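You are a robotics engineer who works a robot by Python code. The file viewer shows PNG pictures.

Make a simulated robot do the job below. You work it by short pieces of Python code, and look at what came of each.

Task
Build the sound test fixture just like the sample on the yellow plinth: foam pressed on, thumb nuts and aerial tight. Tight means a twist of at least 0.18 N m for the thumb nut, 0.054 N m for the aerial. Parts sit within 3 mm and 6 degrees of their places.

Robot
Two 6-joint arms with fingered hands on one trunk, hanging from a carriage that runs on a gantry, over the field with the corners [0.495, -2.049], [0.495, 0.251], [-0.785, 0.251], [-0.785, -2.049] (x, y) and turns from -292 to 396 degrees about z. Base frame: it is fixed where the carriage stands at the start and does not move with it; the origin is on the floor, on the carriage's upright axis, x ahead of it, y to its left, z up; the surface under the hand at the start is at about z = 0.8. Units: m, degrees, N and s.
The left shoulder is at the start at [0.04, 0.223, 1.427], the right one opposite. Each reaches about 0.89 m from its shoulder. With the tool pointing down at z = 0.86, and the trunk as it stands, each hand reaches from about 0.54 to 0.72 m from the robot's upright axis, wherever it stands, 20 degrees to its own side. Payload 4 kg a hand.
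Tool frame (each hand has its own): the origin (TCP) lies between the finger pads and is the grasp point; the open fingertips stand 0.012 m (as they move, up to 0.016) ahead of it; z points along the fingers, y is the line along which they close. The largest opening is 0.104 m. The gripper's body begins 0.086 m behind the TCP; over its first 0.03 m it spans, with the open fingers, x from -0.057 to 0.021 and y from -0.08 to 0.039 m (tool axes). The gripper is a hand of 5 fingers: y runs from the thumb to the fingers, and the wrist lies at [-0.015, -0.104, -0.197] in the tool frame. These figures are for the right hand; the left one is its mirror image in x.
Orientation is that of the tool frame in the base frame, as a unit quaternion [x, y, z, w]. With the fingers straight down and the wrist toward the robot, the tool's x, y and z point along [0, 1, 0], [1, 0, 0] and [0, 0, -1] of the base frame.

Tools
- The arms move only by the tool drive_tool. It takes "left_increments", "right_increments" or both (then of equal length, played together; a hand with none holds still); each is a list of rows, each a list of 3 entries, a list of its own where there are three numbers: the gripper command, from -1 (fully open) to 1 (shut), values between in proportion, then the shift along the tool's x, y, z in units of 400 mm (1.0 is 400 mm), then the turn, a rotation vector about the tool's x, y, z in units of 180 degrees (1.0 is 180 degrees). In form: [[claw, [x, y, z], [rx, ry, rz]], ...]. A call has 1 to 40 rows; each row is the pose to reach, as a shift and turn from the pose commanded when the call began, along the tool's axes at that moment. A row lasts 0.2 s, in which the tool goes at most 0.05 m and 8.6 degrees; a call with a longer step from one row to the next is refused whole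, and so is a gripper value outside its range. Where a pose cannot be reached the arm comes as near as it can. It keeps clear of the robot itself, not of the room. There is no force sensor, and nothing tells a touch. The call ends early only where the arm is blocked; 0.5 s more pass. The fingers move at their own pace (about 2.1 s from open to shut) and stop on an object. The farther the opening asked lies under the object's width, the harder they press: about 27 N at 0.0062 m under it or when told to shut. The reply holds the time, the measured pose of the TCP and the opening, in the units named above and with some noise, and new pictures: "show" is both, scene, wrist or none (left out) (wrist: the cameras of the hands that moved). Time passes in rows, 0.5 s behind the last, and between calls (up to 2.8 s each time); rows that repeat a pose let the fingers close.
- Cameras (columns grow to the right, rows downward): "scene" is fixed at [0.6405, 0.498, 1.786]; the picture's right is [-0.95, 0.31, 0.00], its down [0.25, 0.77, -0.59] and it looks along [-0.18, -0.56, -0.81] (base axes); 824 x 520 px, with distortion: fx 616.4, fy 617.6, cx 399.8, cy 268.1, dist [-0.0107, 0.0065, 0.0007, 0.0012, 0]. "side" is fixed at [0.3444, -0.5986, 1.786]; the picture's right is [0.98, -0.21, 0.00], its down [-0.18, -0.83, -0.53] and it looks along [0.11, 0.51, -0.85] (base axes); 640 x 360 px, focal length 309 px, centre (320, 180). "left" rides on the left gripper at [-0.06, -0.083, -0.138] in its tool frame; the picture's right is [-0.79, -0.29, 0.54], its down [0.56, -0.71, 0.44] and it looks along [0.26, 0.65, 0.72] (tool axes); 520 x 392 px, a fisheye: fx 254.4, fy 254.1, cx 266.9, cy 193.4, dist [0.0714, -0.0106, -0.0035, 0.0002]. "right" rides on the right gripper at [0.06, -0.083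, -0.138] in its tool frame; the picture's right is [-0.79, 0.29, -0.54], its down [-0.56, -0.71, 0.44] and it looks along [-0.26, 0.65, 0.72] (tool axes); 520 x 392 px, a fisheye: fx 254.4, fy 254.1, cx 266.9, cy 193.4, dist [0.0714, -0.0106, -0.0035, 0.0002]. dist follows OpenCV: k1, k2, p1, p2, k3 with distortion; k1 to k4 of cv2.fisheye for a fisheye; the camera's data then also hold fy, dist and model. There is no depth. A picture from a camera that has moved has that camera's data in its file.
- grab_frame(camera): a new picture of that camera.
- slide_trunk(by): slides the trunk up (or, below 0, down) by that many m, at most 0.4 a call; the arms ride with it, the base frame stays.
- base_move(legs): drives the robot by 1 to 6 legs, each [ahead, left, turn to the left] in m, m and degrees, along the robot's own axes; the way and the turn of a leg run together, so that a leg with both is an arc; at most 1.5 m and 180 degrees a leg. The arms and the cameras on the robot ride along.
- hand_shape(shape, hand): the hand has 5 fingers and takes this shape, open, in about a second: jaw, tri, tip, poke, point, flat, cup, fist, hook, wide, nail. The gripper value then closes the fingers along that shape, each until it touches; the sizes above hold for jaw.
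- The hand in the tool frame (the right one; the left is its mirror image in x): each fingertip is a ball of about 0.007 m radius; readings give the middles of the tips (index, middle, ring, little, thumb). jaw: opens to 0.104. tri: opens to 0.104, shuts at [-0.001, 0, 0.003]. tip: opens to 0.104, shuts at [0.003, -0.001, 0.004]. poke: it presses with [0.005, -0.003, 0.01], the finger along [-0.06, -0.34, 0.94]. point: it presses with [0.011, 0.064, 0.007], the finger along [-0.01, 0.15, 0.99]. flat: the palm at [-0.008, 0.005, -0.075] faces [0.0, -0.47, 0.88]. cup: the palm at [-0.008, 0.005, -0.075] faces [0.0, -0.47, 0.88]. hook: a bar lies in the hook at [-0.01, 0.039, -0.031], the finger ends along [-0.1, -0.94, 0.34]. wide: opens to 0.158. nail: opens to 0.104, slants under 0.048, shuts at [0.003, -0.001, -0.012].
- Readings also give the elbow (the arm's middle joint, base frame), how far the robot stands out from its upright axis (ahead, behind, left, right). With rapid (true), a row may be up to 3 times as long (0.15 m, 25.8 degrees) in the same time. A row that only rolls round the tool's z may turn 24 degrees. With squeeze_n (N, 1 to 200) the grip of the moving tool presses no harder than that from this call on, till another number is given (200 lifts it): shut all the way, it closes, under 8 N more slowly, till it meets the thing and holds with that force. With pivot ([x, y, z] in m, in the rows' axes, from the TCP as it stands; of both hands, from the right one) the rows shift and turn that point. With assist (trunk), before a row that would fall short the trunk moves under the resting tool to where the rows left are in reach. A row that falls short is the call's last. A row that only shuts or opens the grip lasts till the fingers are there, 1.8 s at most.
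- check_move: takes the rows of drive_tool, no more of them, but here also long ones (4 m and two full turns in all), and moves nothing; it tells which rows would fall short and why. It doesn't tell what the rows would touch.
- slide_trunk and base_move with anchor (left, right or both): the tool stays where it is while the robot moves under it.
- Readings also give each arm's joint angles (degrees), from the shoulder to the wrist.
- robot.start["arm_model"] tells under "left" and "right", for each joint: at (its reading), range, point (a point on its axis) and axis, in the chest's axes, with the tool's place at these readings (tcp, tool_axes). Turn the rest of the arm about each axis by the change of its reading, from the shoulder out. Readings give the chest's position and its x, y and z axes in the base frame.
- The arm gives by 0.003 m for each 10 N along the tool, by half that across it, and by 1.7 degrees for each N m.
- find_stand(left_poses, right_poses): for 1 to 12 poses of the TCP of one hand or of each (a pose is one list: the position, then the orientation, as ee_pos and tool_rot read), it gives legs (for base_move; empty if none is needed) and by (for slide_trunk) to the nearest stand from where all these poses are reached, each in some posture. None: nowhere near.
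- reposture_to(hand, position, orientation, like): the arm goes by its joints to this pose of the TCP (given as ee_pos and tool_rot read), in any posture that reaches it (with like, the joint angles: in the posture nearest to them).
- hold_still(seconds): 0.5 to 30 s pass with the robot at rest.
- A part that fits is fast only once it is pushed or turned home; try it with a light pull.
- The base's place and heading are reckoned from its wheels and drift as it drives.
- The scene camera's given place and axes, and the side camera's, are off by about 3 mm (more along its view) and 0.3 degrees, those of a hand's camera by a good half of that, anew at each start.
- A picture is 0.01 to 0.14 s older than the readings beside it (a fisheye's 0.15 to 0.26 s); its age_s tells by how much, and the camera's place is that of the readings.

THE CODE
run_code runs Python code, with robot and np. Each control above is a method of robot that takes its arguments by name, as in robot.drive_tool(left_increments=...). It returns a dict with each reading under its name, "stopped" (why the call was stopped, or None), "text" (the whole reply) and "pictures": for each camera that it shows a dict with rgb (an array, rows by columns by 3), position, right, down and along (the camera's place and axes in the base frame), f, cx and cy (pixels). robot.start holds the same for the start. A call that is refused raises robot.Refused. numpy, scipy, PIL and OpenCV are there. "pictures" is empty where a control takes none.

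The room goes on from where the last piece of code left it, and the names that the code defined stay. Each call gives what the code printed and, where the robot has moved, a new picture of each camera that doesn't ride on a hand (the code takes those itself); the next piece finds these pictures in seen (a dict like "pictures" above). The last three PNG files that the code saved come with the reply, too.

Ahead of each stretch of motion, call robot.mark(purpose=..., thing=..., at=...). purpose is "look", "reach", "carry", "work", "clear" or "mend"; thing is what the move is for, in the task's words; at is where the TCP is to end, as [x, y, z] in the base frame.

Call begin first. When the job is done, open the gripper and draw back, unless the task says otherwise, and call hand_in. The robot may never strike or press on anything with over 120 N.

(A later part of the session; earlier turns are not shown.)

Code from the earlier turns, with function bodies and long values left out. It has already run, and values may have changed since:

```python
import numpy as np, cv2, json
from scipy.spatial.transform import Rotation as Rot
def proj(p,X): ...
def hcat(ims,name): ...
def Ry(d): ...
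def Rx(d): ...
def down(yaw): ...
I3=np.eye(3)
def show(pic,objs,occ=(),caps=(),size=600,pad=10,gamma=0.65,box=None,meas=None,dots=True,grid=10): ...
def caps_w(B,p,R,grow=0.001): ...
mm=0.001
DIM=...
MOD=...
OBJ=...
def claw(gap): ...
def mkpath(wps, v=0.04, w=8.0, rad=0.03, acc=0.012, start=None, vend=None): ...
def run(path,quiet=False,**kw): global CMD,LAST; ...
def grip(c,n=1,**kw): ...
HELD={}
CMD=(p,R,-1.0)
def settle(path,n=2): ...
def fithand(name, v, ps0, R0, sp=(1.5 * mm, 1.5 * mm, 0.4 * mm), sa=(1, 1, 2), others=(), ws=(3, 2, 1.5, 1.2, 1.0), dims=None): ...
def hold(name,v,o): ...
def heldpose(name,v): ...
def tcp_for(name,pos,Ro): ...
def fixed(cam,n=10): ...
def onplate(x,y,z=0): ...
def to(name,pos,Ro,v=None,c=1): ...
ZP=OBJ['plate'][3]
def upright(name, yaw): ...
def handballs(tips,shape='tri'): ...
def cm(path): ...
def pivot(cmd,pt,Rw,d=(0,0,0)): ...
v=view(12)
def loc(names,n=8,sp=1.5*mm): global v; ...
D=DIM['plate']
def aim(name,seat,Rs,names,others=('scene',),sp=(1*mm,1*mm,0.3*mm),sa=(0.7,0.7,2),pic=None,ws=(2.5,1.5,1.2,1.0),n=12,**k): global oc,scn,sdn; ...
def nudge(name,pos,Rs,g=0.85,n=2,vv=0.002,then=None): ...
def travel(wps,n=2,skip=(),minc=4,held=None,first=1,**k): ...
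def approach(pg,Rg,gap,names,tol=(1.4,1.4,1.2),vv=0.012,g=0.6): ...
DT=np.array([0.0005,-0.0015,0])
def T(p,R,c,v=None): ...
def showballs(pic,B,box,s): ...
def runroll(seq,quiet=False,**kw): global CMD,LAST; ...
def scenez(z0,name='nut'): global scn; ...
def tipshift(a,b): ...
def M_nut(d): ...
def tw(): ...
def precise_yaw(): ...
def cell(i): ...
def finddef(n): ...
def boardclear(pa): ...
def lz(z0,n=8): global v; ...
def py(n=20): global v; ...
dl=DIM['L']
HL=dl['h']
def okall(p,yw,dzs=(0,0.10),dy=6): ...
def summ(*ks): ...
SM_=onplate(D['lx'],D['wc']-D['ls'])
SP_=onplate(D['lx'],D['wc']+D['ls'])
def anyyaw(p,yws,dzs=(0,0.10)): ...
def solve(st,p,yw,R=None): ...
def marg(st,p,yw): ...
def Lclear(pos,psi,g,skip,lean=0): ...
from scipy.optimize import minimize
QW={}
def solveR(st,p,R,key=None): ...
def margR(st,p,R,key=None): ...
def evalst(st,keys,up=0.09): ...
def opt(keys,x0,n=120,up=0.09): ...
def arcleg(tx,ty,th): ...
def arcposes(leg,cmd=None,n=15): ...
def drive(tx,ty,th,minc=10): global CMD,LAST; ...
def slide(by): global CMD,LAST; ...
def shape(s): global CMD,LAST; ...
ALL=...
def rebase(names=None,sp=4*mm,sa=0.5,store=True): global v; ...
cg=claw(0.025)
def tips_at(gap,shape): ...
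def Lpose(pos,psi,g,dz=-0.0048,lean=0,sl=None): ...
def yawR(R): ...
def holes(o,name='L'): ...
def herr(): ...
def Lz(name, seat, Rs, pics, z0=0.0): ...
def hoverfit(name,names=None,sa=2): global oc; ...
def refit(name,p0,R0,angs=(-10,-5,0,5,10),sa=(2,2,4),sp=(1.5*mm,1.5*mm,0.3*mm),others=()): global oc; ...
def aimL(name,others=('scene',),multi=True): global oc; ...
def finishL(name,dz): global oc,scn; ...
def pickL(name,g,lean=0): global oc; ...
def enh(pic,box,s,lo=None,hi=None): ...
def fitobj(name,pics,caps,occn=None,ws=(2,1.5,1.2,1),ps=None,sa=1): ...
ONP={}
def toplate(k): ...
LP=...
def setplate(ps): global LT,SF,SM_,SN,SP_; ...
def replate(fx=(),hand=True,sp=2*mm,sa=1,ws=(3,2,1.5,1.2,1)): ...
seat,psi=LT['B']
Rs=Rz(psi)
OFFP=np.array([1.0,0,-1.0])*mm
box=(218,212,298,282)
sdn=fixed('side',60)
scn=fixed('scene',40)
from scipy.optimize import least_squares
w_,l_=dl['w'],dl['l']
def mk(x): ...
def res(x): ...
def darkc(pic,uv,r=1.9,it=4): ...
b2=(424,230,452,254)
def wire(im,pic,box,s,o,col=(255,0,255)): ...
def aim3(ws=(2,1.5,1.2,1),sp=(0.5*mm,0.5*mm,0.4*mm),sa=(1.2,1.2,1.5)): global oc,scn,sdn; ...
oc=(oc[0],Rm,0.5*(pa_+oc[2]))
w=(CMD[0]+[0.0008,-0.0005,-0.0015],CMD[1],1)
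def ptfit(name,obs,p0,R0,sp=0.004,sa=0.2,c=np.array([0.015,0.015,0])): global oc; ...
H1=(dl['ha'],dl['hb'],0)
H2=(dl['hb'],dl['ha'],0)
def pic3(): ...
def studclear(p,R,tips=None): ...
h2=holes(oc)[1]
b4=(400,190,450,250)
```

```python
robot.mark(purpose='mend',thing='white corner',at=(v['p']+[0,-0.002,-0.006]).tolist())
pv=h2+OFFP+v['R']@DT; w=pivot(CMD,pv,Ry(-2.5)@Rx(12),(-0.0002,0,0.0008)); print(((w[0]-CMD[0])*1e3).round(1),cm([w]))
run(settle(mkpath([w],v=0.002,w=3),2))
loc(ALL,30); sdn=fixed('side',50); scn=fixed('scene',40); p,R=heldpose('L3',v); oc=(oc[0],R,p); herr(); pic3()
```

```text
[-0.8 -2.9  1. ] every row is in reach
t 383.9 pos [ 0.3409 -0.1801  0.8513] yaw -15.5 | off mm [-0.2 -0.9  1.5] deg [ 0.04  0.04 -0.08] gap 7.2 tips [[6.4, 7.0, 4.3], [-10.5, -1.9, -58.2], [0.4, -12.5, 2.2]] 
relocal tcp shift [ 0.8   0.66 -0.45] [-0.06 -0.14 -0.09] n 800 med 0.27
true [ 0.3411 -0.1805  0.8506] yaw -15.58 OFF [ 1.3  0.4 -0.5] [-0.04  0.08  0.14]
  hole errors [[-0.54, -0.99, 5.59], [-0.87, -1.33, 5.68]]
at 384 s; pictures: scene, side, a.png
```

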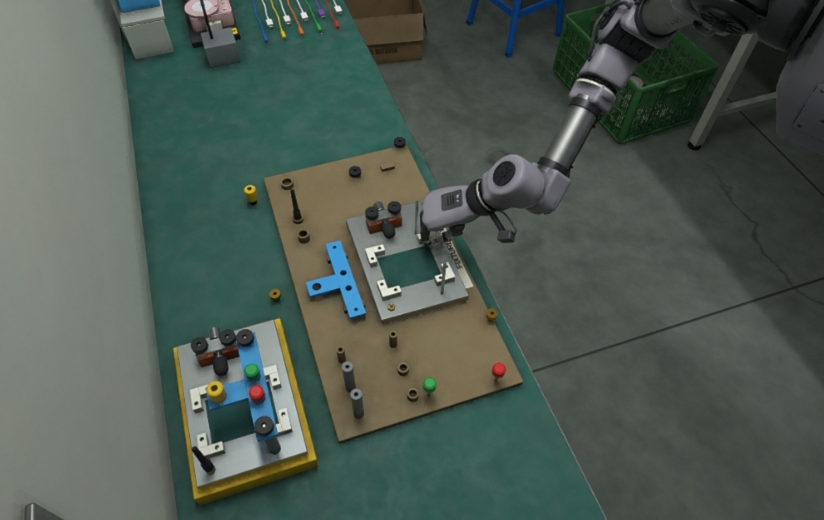

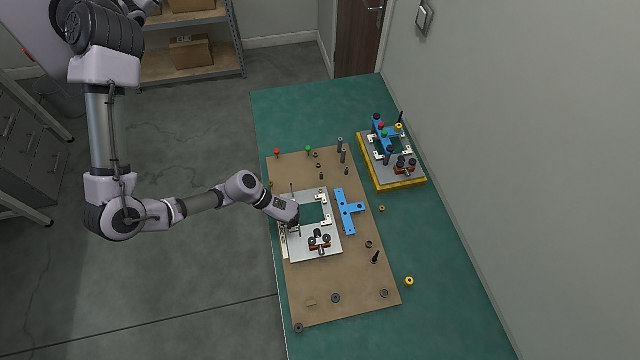

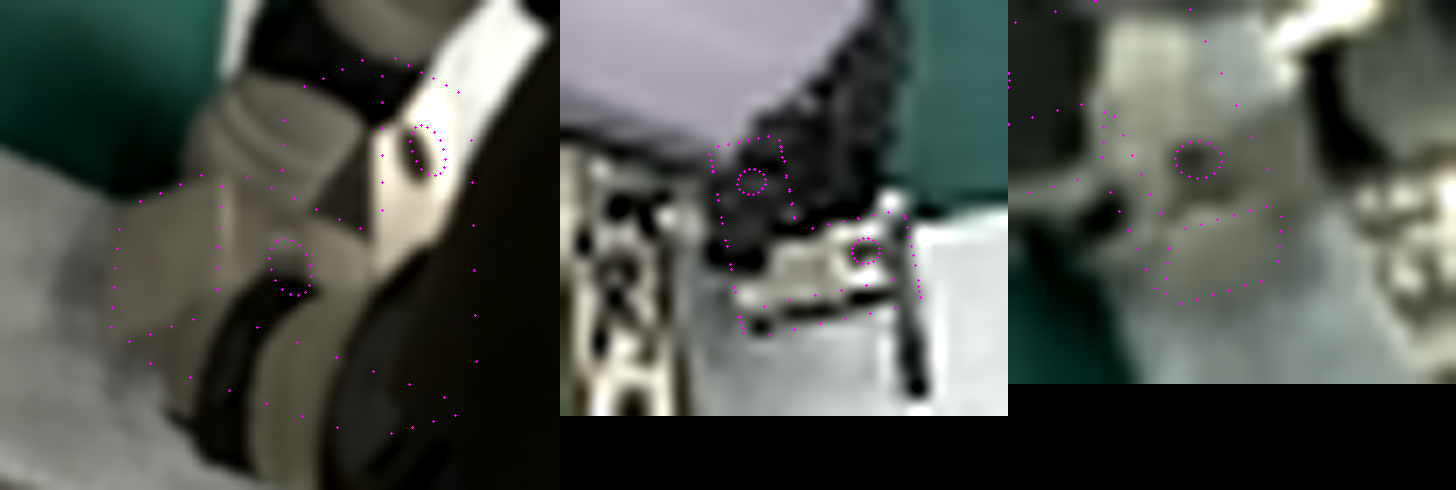

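```python
ptfit('L3',[(v['c'],H1,(277.1,233.6),0.4),(v['c'],(w_,w_,0),(270.8,246.2),0.7),(v['c'],(w_,l_,0),(250.6,236.9),0.6),(v['c'],(0,l_,-HL),(233.5,259.8),0.7),(v['c'],(w_,l_,-HL),(233.6,241.2),0.7),(sdn,H1,(296.6,227.6),0.3),(scn,H2,(435.2,239.5),0.3)],oc[2],oc[1]); herr()
pic3()
```

```text
res [-0.  -0.1  0.   0.3 -0.  -0.9 -1.4  1.6  1.3 -0.5  0.7 -0.1  0.1 -0.3]
[ 0.4 -2.7  1.6] [ 5.4 -2.5  2.6]
 in hand [-27.63  -2.82   9.18] axis [-0.3095  0.1024 -0.9454]
  hole errors [[0.64, -0.12, 3.56], [-0.26, -1.06, 4.55]]
at 384 s; pictures: a.png
```

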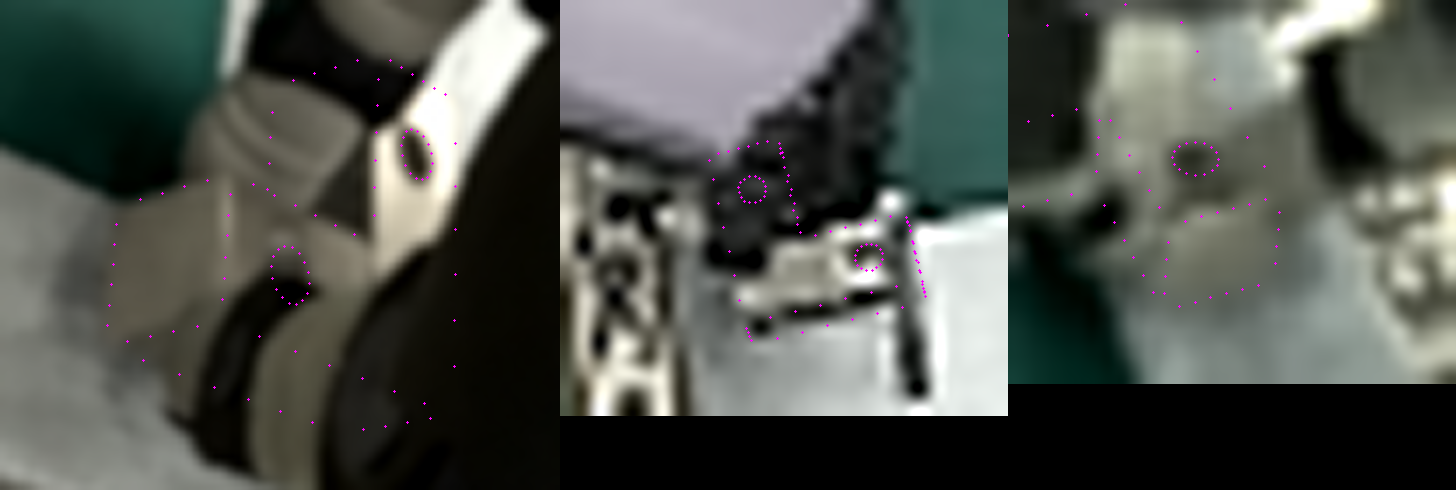

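```python
robot.mark(purpose='carry',thing='white corner',at=(v['p']+[0,0,-0.005]).tolist())
run(settle(mkpath([(CMD[0]+[0.0001,0.0006,-0.005],CMD[1],1)],v=0.0018),2))
robot.mark(purpose='clear',thing='white corner',at=(CMD[0]+[0,0,0.05]).tolist())
run([(CMD[0]+[0,0,0.0006],CMD[1],cg)]*2,quiet=True); ONP['L3']=LP['B']; HELD.pop('L3'); setplate(OBJ['plate'][1:])
loc([k for k in ALL if k!='L3'],25); sdn=fixed('side',50); scn=fixed('scene',40)
oc=fithand('L3',v,seat+[0,0,0.0005],Rs,sp=(0.6*mm,0.6*mm,2*mm),sa=(3,3,1),others=(scn,sdn)); herr(); pic3()
```

```text
t 385.0 pos [ 0.3413 -0.1804  0.8449] yaw -15.5 | off mm [ 0.1 -1.8  0.1] deg [-0.03  0.13 -0.09] gap 7.1 tips [[6.4, 7.0, 4.3], [-10.5, -1.9, -58.2], [-0.9, -12.4, 2.4]] 
relocal tcp shift [ 1.28 -0.39 -0.48] [-0.18 -0.25 -0.1 ] n 764 med 0.29
true [ 0.3414 -0.18    0.8456] yaw -15.50 OFF [1.1 0.5 0.1] [0.   0.02 0.08]
L3 shift [ 0.18 -0.47  0.1 ] rot [-1.32  0.11  1.81] n 145 med 0.24 sd [0.13 0.16 0.37] [0.56 0.61 0.25]
  hole errors [[-0.08, 0.04, 0.38], [-0.71, -0.59, -0.04]]
at 387 s; pictures: scene, side, a.png
```

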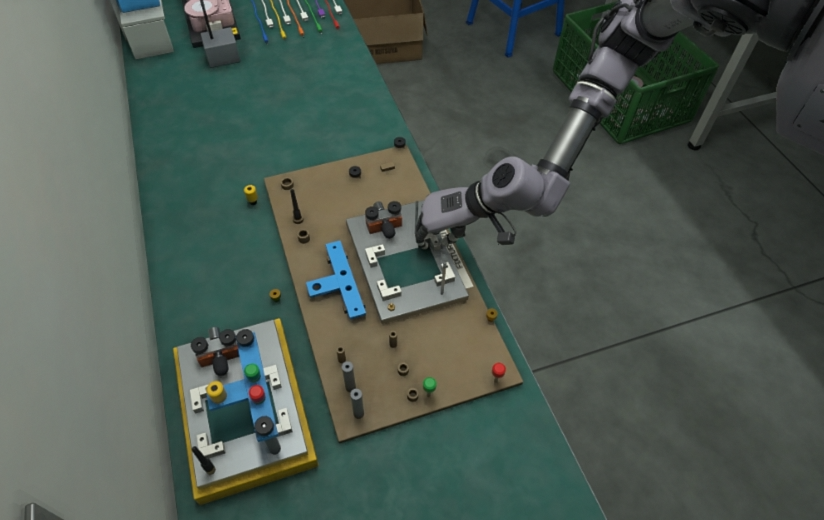

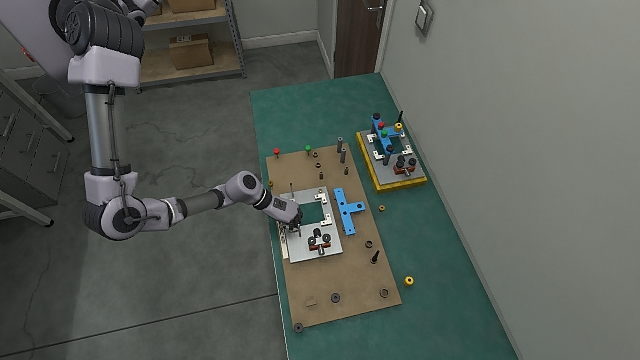

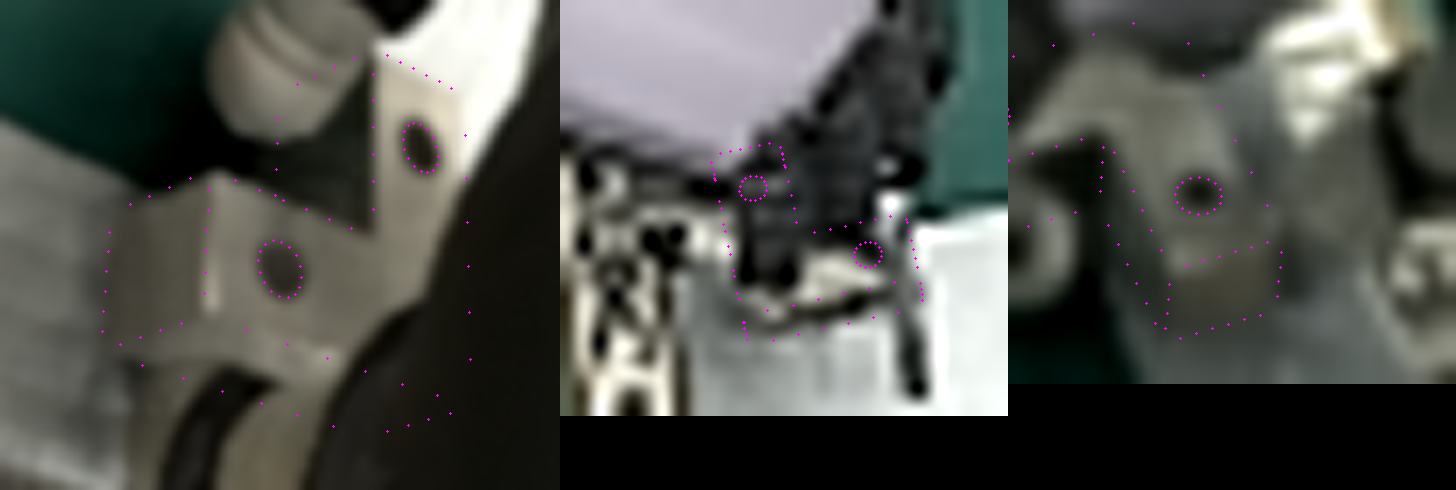

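```python
st0=(-0.0767,0.1774,29.9,0); QW.clear()
def yawmarg(st,ps,yws): return ' '.join('%d:%d'%(y,max(-9,min(margR(st,np.array(p),down(y)) for p in ps))) for y in yws)
BRP=np.array(OBJ['bridge'][1:4]); BRS=onplate(D['lx'],D['wc'],0.0847)
for dz in(0.06,0.1,0.14):
    st=(*st0[:3],dz); print('dz',dz); yws=range(-90,121,30)
    for n,ps in dict(sp1=[[0.5754,0.047,0.88],[0.5754,0.047,0.92]],sp2=[[0.5754,0.097,0.88],[0.5754,0.097,0.92]],SM=[SM_+[0,0,0.066],SM_+[0,0,0.17]],SP=[SP_+[0,0,0.066],SP_+[0,0,0.17]],brp=[BRP+[0.03,0.004,0],BRP+[0.03,0.004,0.1]],brs=[BRS+[0.03,0.004,0],BRS+[0.03,0.004,0.03]]).items(): print('  ',n,yawmarg(st,ps,yws))
```

```text
dz 0.06
   sp1 -90:-9 -60:17 -30:19 0:24 30:31 60:37 90:8 120:-9
   sp2 -90:-9 -60:12 -30:15 0:19 30:25 60:31 90:14 120:-9
   SM -90:-9 -60:-9 -30:-9 0:-9 30:-9 60:-9 90:-9 120:-9
   SP -90:-6 -60:18 -30:20 0:16 30:-9 60:-9 90:-9 120:-9
   brp -90:-4 -60:26 -30:25 0:13 30:22 60:-9 90:-9 120:-9
   brs -90:12 -60:31 -30:26 0:16 30:-1 60:0 90:29 120:36
dz 0.1
   sp1 -90:-9 -60:10 -30:19 0:23 30:25 60:29 90:-9 120:-9
   sp2 -90:-9 -60:-4 -30:15 0:18 30:24 60:29 90:-9 120:-9
   SM -90:19 -60:17 -30:2 0:-9 30:-9 60:-9 90:-9 120:-9
   SP -90:5 -60:20 -30:24 0:21 30:13 60:4 90:24 120:36
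   brp -90:-9 -60:-9 -30:13 0:6 30:-9 60:-9 90:-9 120:-9
   brs -90:18 -60:32 -30:31 0:17 30:4 60:12 90:38 120:33
dz 0.14
   sp1 -90:-9 -60:-9 -30:9 0:12 30:17 60:-9 90:-9 120:-9
   sp2 -90:-9 -60:-9 -30:-1 0:12 30:15 60:-9 90:-9 120:-9
   SM -90:23 -60:25 -30:14 0:-9 30:-9 60:-9 90:26 120:-6
   SP -90:12 -60:19 -30:22 0:15 30:10 60:14 90:32 120:36
   brp -90:-9 -60:-9 -30:-9 0:-9 30:-9 60:-9 90:-9 120:-9
   brs -90:25 -60:29 -30:33 0:11 30:6 60:20 90:46 120:32
at 387 s; pictures: none, as the robot has not moved
```

```python
def optset(P,x0,n=150,fixbase=False):
    def ms(st): return np.array([margR(st,np.array(p),down(y),key=(k,i)) for k,(ps,y) in P.items() for i,p in enumerate(ps)])
    def mkst(x): return (x[0]/100,min(x[1]/100,0.245),x[2]*2,float(np.clip(x[3]/100,-0.2,0.18)))
    def f(x): return 2*np.log(np.exp(-np.maximum(ms(mkst(x)),-30)/2).sum())
    QW.clear(); x0=np.array([x0[0]*100,x0[1]*100,x0[2]/2,x0[3]*100]); r=minimize(f,x0,method='Nelder-Mead',options=dict(maxfev=n,initial_simplex=np.vstack([x0,x0+np.diag([-2,-2,-2,2])])))
    st=mkst(r.x); print(np.round(st,3).tolist(),{k:round(min(margR(st,np.array(p),down(y)) for p in ps)) for k,(ps,y) in P.items()}); return st
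def S2(ysm,ysp,yb,y1=0): return dict(sp1=([[0.5754,0.047,0.88],[0.5754,0.047,0.93]],y1),sp2=([[0.5754,0.097,0.88],[0.5754,0.097,0.93]],y1),SM=([SM_+[0,0,0.066],SM_+[0,0,0.17]],ysm),SP=([SP_+[0,0,0.066],SP_+[0,0,0.17]],ysp),brp=([BRP+[0.03,0.004,0],BRP+[0.03,0.004,0.1]],yb),brs=([BRS+[0.03,0.004,0],BRS+[0.03,0.004,0.03]],yb))
optset(S2(-50,-30,0),(-0.07,0.16,28,0.1)); optset(S2(-10,-10,0),(-0.07,0.14,15,0.1)); optset(S2(90,90,90,45),(-0.0,0.1,28,0.1));
for dz in(0.085,0.095):
    st=(*st0[:3],dz); print(dz,{k:round(min(margR(st,np.array(p),down(y)) for p in ps)) for k,(ps,y) in S2(-60,-30,0,-15).items()})
```

```text
[-0.188, 0.135, 28.983, 0.001] {'sp1': 23, 'sp2': 19, 'SM': 23, 'SP': 25, 'brp': 21, 'brs': 37}
[-0.148, 0.116, 25.76, 0.045] {'sp1': 17, 'sp2': 13, 'SM': 2, 'SP': 22, 'brp': 15, 'brs': 37}
[-0.099, -0.129, 48.569, 0.071] {'sp1': 22, 'sp2': 18, 'SM': -1, 'SP': 23, 'brp': 8, 'brs': 34}
0.085 {'sp1': 22, 'sp2': 17, 'SM': 14, 'SP': 25, 'brp': 9, 'brs': 19}
0.095 {'sp1': 21, 'sp2': 17, 'SM': 17, 'SP': 25, 'brp': 7, 'brs': 18}
at 387 s; pictures: none, as the robot has not moved
```

```python
print([studclear(v['p']+[0,0,dz],v['R']) for dz in(0,0.03,0.06,0.085)]); assert min(studclear(v['p']+[0,0,dz],v['R'])[0] for dz in(0,0.02,0.04,0.06,0.085))>3
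slide(0.085); shape('tri')
def cylTCP(top,Rg,depth): return np.array(top)+[0,0,-depth+0.0035]-Rg@np.array([-0.0015,-0.0005,0])
Rg=down(-15); pg=cylTCP(OBJ['sp1'][1:4],Rg,0.012); OFFP=np.array([1.0,0,-1.5])*mm; OFFR=I3; cs=claw(0.030)
robot.mark(purpose='reach',thing='spacer',at=pg.tolist())
travel([(CMD[0]+[0.035,0.02,0.02],down(-15),claw(0.08)),T(pg+[-0.02,-0.02,0.06],Rg,cs),T(pg+[0,0,0.04],Rg,cs),T(pg+[0,0,0.022],Rg,cs,0.012)],rad=0.03,skip=('sp1',),first=0)
hoverfit('sp1',sa=0.01).save('a.png'); print((v['p']-pg)*1e3)
```

```text
[[5.8, 63.1], [5.8, 74.3], [17.3, 84.8], [32.7, 92.2]]
None [-0.0759  0.1773  1.511 ]
t 388.4 pos [ 0.3429 -0.1796  0.931 ] yaw -15.5 | off mm [ 1.7 -1.   0.6] deg [ 0.13  0.11 -0.08] gap 26.5 tips [[6.6, 18.9, 4.4], [-10.8, -4.1, -47.4], [0.0, -20.6, 2.8]] 
0.0965 [[0.0109, 0.058, 0.0026], [-0.01, 0.0533, 0.0052], [-0.0262, -0.0068, -0.0558], [-0.0422, -0.0096, -0.0617], [0.0007, -0.0583, 0.0026]]
rows 16 every row is in reach hand {'plate': 30.9, 'sp2': 31.9, 'tube1': 56.2} held None arm 132 step 9.0 q [9.0, 11.0, 64.0, -20.0, -49.0, 56.0]
t 393.0 pos [0.5763 0.0491 0.9062] yaw -15.0 | off mm [0.3 0.2 2.9] deg [0.34 0.12 0.05] gap 29.4 tips [[7.1, 21.7, 4.2], [-10.3, 21.9, 3.8], [0.6, -22.5, 3.4]] 
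relocal tcp shift [ 0.74 -0.53  0.58] [-0.05  0.04  0.06] n 542 med 0.26
true [0.5757 0.0492 0.9057] yaw -14.88 OFF [ 1.6 -1.2 -2.4] [-0.33 -0.08 -0.12]
sp1 shift [-0.4   0.03  0.01] rot [ 0. -0. -0.] n 56 med 0.22 sd [0.11 0.12 0.19] [0.01 0.01 0.01]
[-0.6061  1.2234 22.9392]
at 393 s; pictures: scene, side, a.png
```

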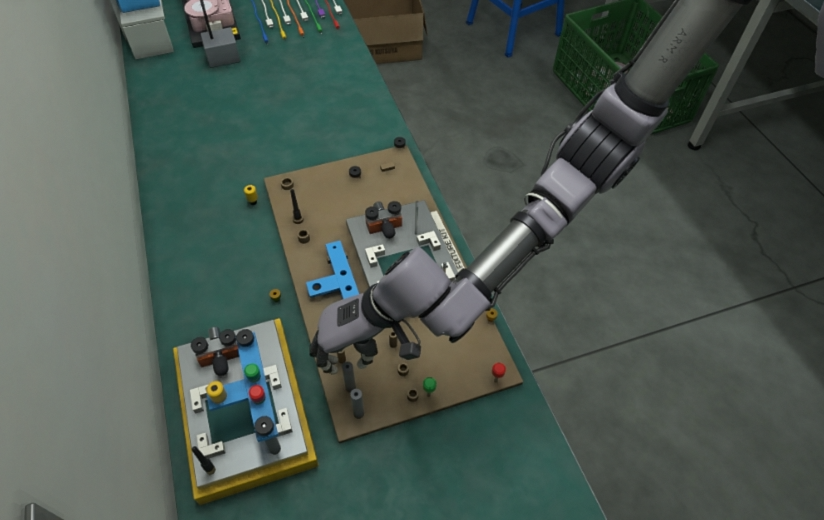

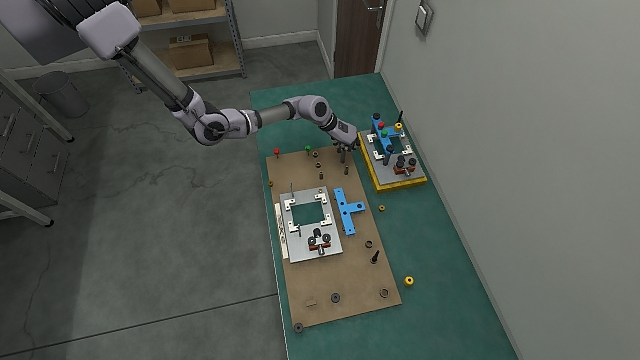

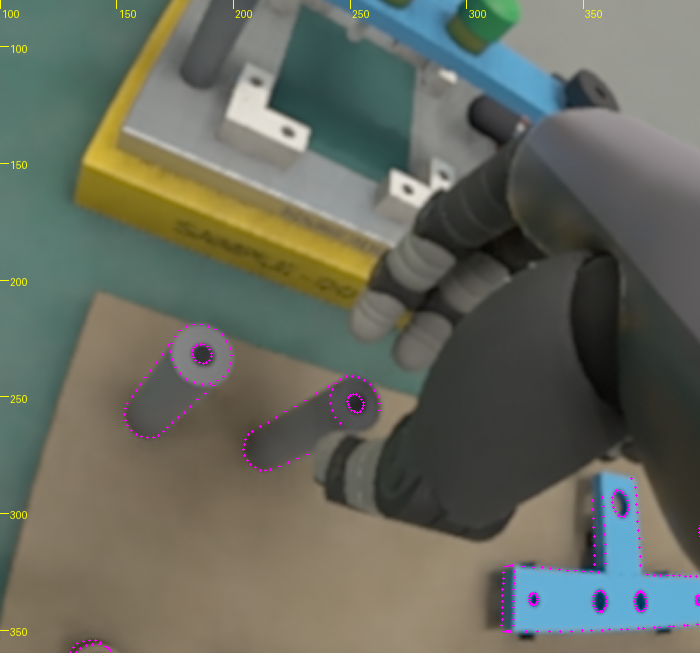

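```python
pg=cylTCP(OBJ['sp1'][1:4],Rg,0.012); OFFP=np.array([1.3,-0.6,-1.8])*mm; OFFR=I3
approach(pg,Rg,0.028,ALL,vv=0.008,tol=(1.3,1.3,2.5))
grip(1,n=3,squeeze_n=14); loc([k for k in ALL if k!='sp1'],15); scn=fixed('scene',25)
oc=fithand('sp1',v,np.array(OBJ['sp1'][1:4]),I3,sp=(1.5*mm,1.5*mm,0.2*mm),sa=(2,2,.01),others=(scn,)); hold('sp1',v,oc)
uv=proj(scn,oc[2][None])[0].astype(int)
hcat([show(v['c'],[oc],caps=v['caps'],size=600,pad=15,gamma=0.6),show(scn,[oc],caps=v['caps'],size=500,pad=10)],'a.png')
```

```text
clear {'sp1': 5.5, 'sp2': 30.9, 'tube1': 41.3}
relocal tcp shift [ 0.36 -0.46 -0.44] [-0.12  0.01  0.03] n 496 med 0.26
true [0.5756 0.0477 0.8826] yaw -14.91 OFF [ 1.7 -0.2 -1.6] [-0.34 -0.05 -0.09]
error [-0.4 -0.4 -0.2]
t 396.3 pos [0.5775 0.0474 0.883 ] yaw -15.0 | off mm [ 1.6 -0.9  2. ] deg [0.34 0.12 0.05] gap 9.3 tips [[6.3, 8.4, 4.2], [-9.7, 11.2, 3.8], [-0.7, -14.4, 3.5]] 
relocal tcp shift [ 0.67 -0.24 -0.01] [-0.15  0.03  0.01] n 452 med 0.26
true [0.5756 0.0478 0.8829] yaw -14.89 OFF [ 1.6 -0.4 -1.9] [-0.37 -0.   -0.11]
sp1 shift [-1.54 -1.01 -0.05] rot [ 0.97 -1.39  0.  ] n 81 med 0.20 sd [0.15 0.16 0.18] [0.16 0.16 0.01]
 in hand [-2.54 -1.51 -8.39] axis [-0.0163 -0.0207 -0.9997]
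at 396 s; pictures: scene, side, a.png
```

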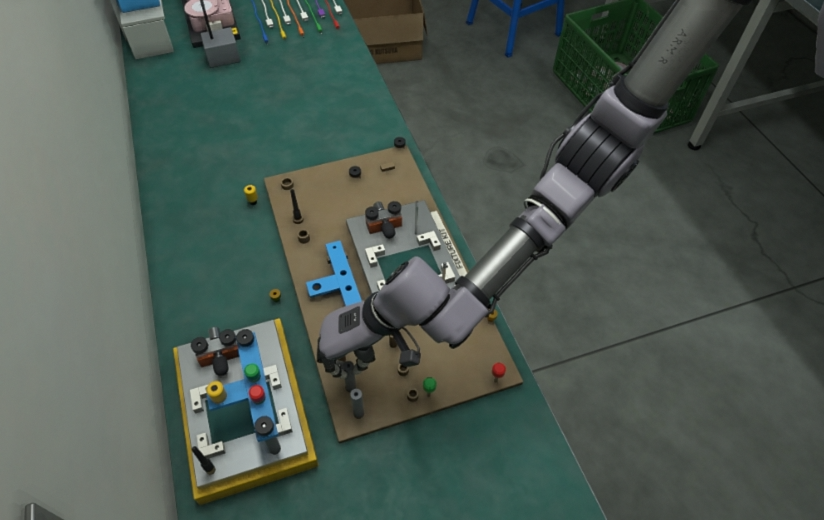

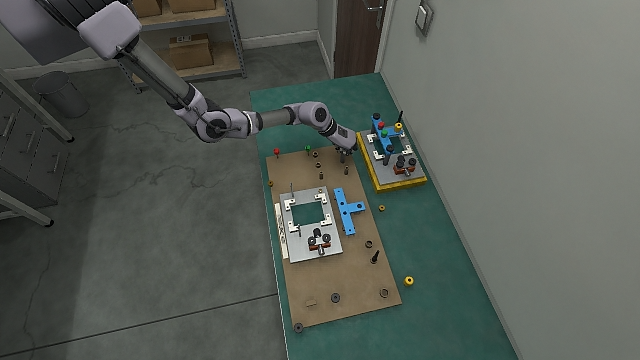

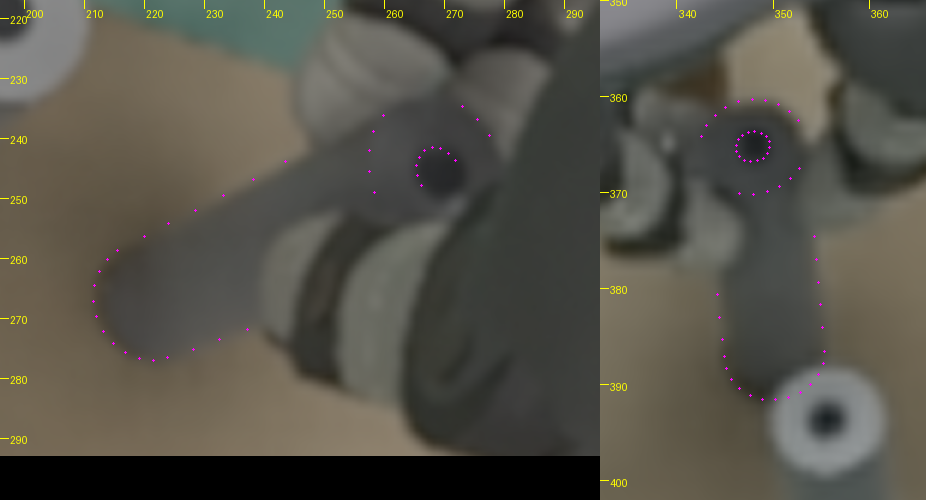

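```python
HS=DIM['spacer']['h']; stud=SM_+[0,0,D['lh']]; seat=stud+[0,0,HS]; Rs=upright('sp1',-58); OFFP=np.array([1.0,0,-1.2])*mm; OFFR=I3
robot.mark(purpose='carry',thing='spacer',at=tcp_for('sp1',SM_+[0,0,HS],Rs)[0].tolist())
hv=to('sp1',seat+[0,0,0.005],Rs)
wps=[(CMD[0]+[0,0,0.05],CMD[1],1),(np.array([0.51,-0.06,0.985]),down(-30),1),(hv[0]+[0.03,0.02,0.018],hv[1],1),(hv[0]+[0,0,0.012],hv[1],1),hv+(0.008,)]
travel(wps,rad=0.04,held='sp1',first=2,minc=5)
def aimS(name,others=('scene','side'),sa=(2,2,0.01),sp=(0.7*mm,0.7*mm,0.2*mm),ws=(4,3,2,1.5,1.2,1)):
    aim(name,seat,Rs,ALL,others=others,sa=sa,sp=sp,pic=['plate'],ws=ws,n=15); foot=oc[2]-oc[1][:,2]*HS; print('  foot - stud tip',((foot-stud)*1e3).round(2))
aimS('sp1')
```

```text
rows 17 every row is in reach hand {'sp2': 51.9, 'plate': 62.1, 'tube1': 77.2} held {'plate': 5.8, 'tube1': 33.8, 'sp2': 40.3} arm 125 step 13.0 q [-52.0, 55.0, 113.0, 4.0, -74.0, 127.0]
t 399.8 pos [ 0.3669 -0.2227  0.9957] yaw -57.9 | off mm [ 1.  -1.9 -0.3] deg [0.07 0.29 0.16] gap 10.0 tips [[6.3, 8.4, 4.2], [-9.7, 11.2, 3.8], [0.2, -13.8, 1.0]] 
relocal tcp shift [ 1.26  0.24 -1.54] [0.07 0.14 0.01] n 1285 med 0.21
true [ 0.3658 -0.2222  0.9948] yaw -57.93 OFF [ 0.5 -0.1  1.2] [-0.21 -0.4  -0.08]
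sp1 shift [ 0.91 -0.95  0.16] rot [1.15 2.65 0.  ] n 98 med 0.29 sd [0.1  0.18 0.18] [0.15 0.11 0.01]
 in hand [-2.28 -0.23 -8.59] axis [ 0.0122  0.0208 -0.9997]
 part - seat mm [ 1.5  -0.85  2.77] rot [1.36 3.05 0.08]
  foot - stud tip [-2.6   0.97  2.9 ]
at 400 s; pictures: scene, side, a.png
```

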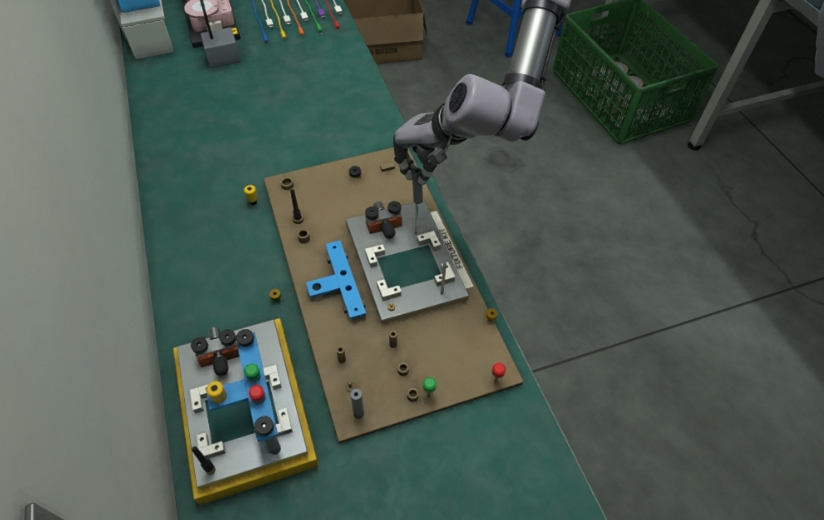

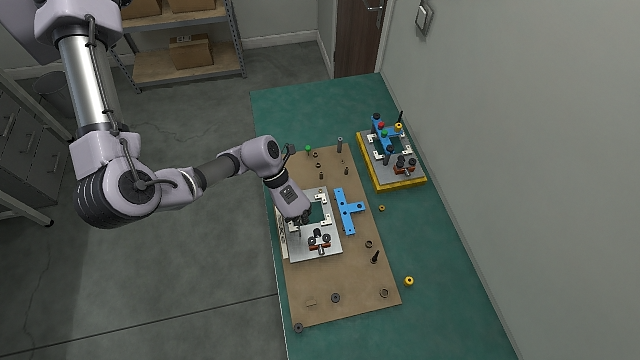

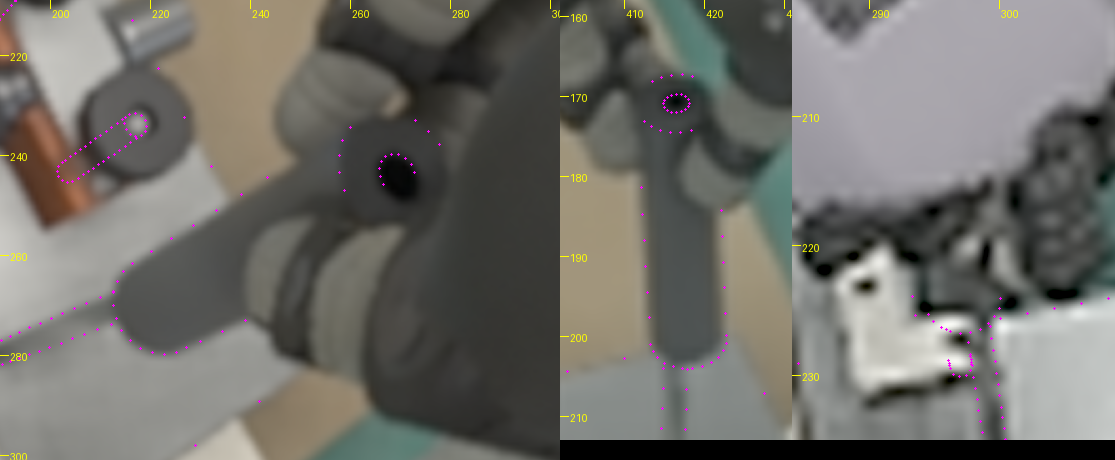

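```python
Rs=upright('sp1',-58); nudge('sp1',seat+[0,0,0.003],Rs,g=0.8,n=2); aimS('sp1',ws=(2.5,2,1.5,1.2,1))
```

```text
t 400.7 pos [ 0.3668 -0.2215  0.996 ] yaw -58.0 | off mm [ 1.7 -1.3 -0.3] deg [0.31 0.16 0.13] gap 10.0 tips [[6.3, 8.4, 4.2], [-9.7, 11.2, 3.8], [0.2, -13.8, 1.0]] 
relocal tcp shift [ 0.88  0.55 -0.77] [-0.02  0.08  0.  ] n 1276 med 0.23
true [ 0.3651 -0.2221  0.9955] yaw -57.99 OFF [0.3 0.3 0.8] [-0.44 -0.23 -0.1 ]
sp1 shift [0.03 0.25 0.11] rot [-0.05  0.14  0.  ] n 96 med 0.14 sd [0.11 0.18 0.18] [0.15 0.11 0.01]
 in hand [-2.12 -0.42 -8.7 ] axis [ 0.0148  0.0214 -0.9997]
 part - seat mm [ 0.38 -0.38  3.45] rot [ 0.18 -0.03  0.02]
  foot - stud tip [ 0.42 -0.13  3.46]
at 401 s; pictures: scene, side, a.png
```

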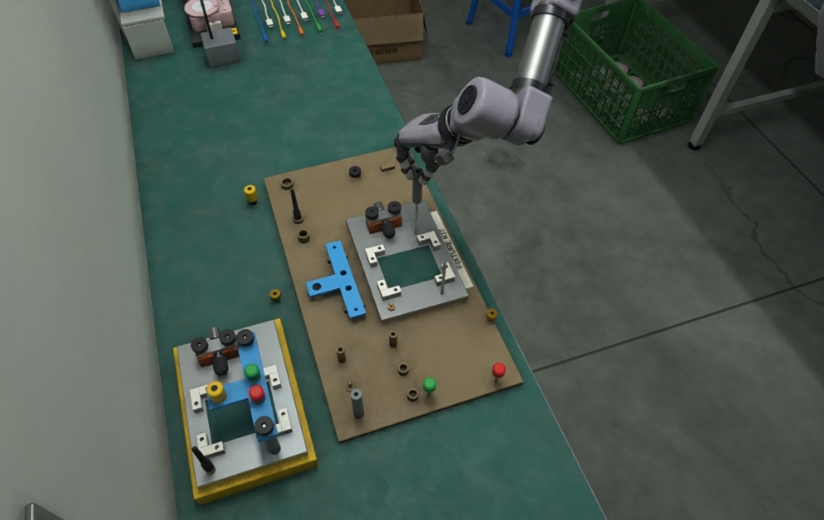

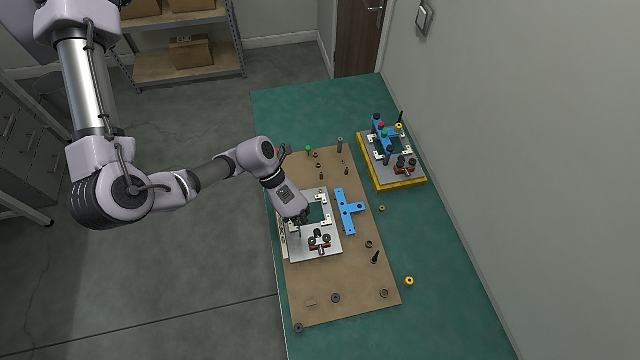

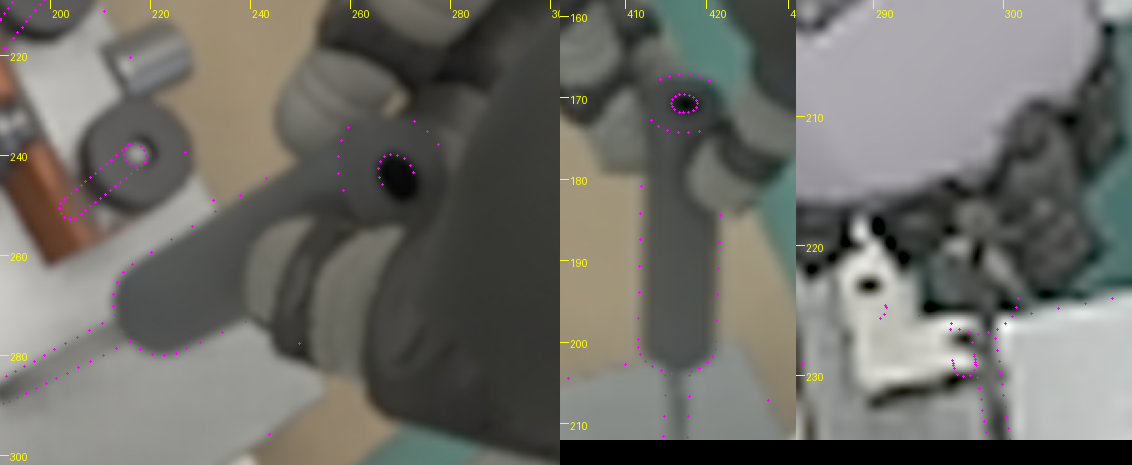

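```python
run(settle(mkpath([(CMD[0]+[-0.0002,0.0001,-0.0075],CMD[1],1)],v=0.0025),2)); aimS('sp1',ws=(3,2,1.5,1.2,1),sp=(0.7*mm,0.7*mm,0.8*mm))
```

```text
t 401.8 pos [ 0.3663 -0.2211  0.9897] yaw -57.8 | off mm [ 1.4 -1.   0.9] deg [0.39 0.3  0.24] gap 10.1 tips [[6.3, 8.4, 4.2], [-9.9, 11.0, 2.3], [0.2, -13.8, 1.0]] 
relocal tcp shift [ 0.81  0.36 -0.07] [-0.02  0.07  0.09] n 1273 med 0.22
true [ 0.3657 -0.2213  0.9895] yaw -57.91 OFF [-0.5 -0.4 -0.8] [-0.43 -0.24 -0.18]
sp1 shift [0.11 0.26 0.26] rot [-1.09  1.05  0.  ] n 96 med 0.17 sd [0.11 0.32 0.37] [0.17 0.11 0.01]
 in hand [-1.88 -0.58 -8.96] axis [ 0.0405  0.015  -0.9991]
 part - seat mm [ 1.09  0.7  -2.2 ] rot [-0.92  1.03  0.1 ]
  foot - stud tip [-0.3  -0.54 -2.17]
at 402 s; pictures: scene, side, a.png
```

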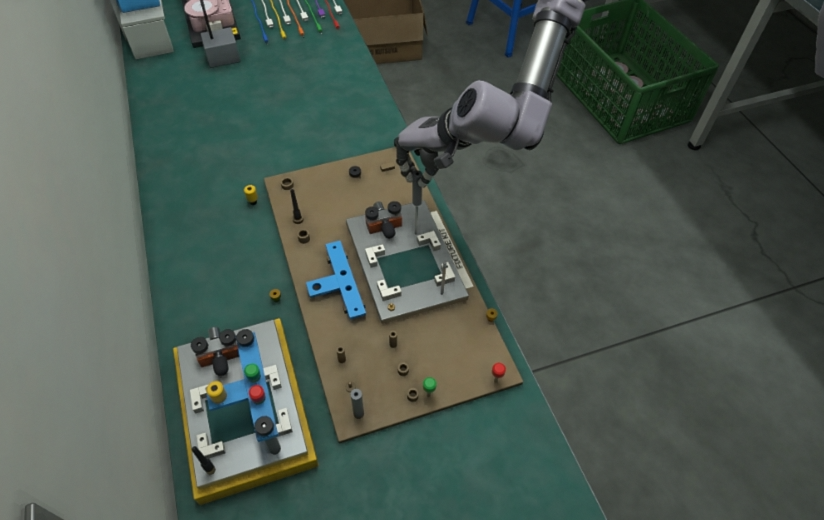

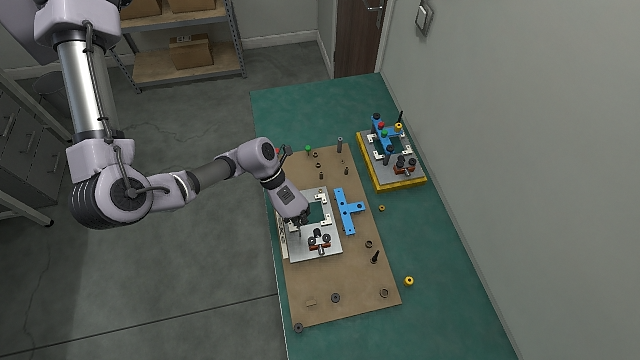

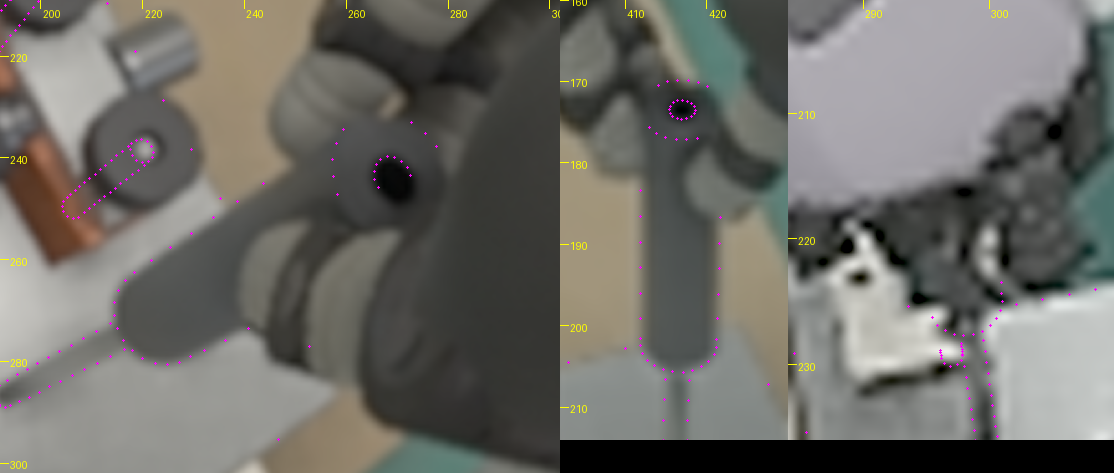

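```python
run(settle(mkpath([(CMD[0]+[-0.0008,-0.0005,-0.002],CMD[1],1),(CMD[0]+[-0.0008,-0.0005,-0.0125],CMD[1],1)],v=0.003,rad=0.001),2)); aimS('sp1',ws=(3,2,1.5,1.2,1),sp=(0.7*mm,0.7*mm,1.2*mm))
```

```text
t 403.4 pos [ 0.3667 -0.2232  0.9784] yaw -57.9 | off mm [ 2.6 -2.6  2.1] deg [0.42 0.19 0.24] gap 9.6 tips [[6.3, 8.4, 4.2], [-10.0, 9.9, 2.8], [0.0, -14.1, 2.9]] 
relocal tcp shift [-0.31 -0.68 -0.23] [ 0.05  0.15 -0.02] n 1266 med 0.22
true [ 0.3643 -0.223   0.9784] yaw -57.88 OFF [ 0.1  0.8 -2.2] [-0.45 -0.1  -0.22]
sp1 shift [-0.12  0.75  1.55] rot [ 0.83 -0.79 -0.  ] n 90 med 0.19 sd [0.11 0.34 0.41] [0.17 0.11 0.01]
 in hand [ -1.55  -1.25 -10.52] axis [ 0.0211  0.02   -0.9996]
 part - seat mm [ -0.43  -0.22 -11.75] rot [-0.06  0.1   0.13]
  foot - stud tip [ -0.57  -0.3  -11.75]
at 403 s; pictures: scene, side, a.png
```

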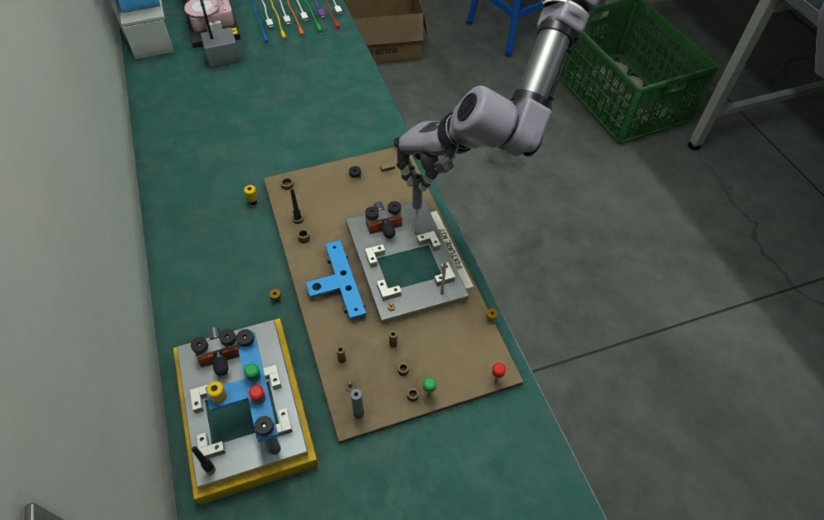

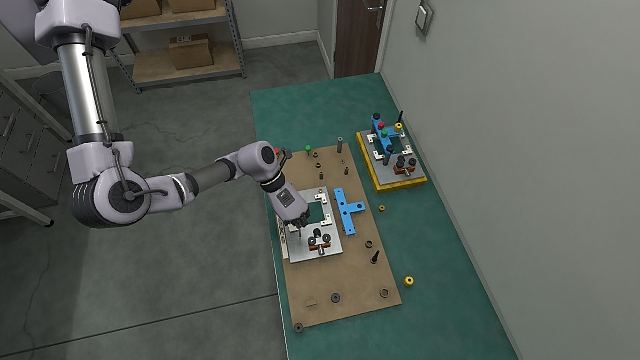

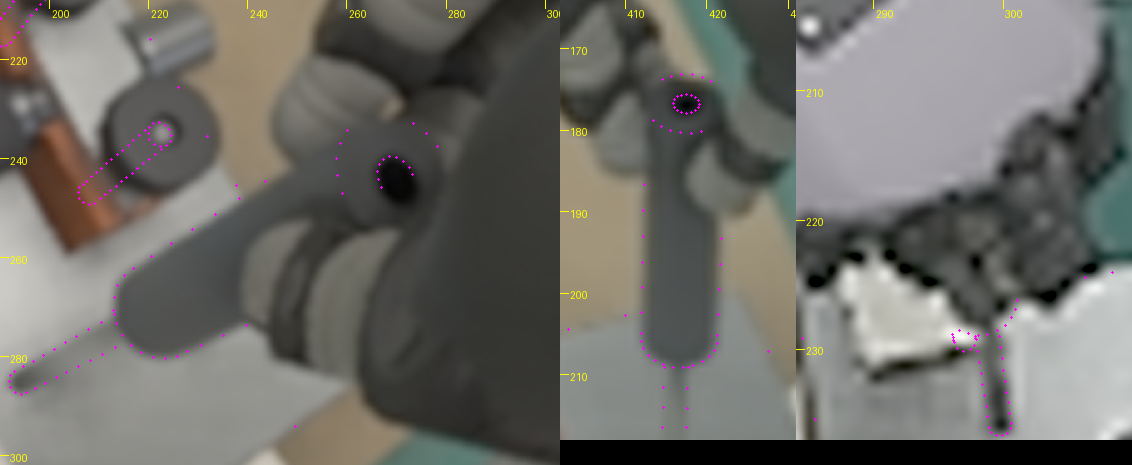

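```python
run(settle(mkpath([(CMD[0]+[0.0002,0.0001,-0.007],CMD[1],1)],v=0.003),1)); aimS('sp1',ws=(3,2,1.5,1.2,1),sp=(0.7*mm,0.7*mm,1.5*mm))
```

```text
t 404.3 pos [ 0.3675 -0.222   0.9763] yaw -57.7 | off mm [ 3.2 -1.5  7. ] deg [ 0.12 -0.01  0.35] gap 9.1 tips [[6.1, 8.0, 4.3], [-10.0, 9.9, 2.8], [0.0, -14.1, 2.9]] 
relocal tcp shift [ 1.08 -0.68 -0.26] [-0.01  0.09 -0.02] n 1258 med 0.21
true [ 0.3668 -0.2215  0.977 ] yaw -57.79 OFF [-2.1 -0.6 -7.7] [-0.3   0.08 -0.31]
sp1 shift [0.13 0.73 1.4 ] rot [-1.4   1.96 -0.  ] n 96 med 0.20 sd [0.1  0.33 0.39] [0.17 0.11 0.01]
 in hand [ -1.03  -1.76 -11.92] axis [ 0.0629  0.0176 -0.9979]
 part - seat mm [  2.09   1.96 -11.76] rot [-1.61  1.89  0.23]
  foot - stud tip [ -0.45  -0.2  -11.69]
at 404 s; pictures: scene, side, a.png
```

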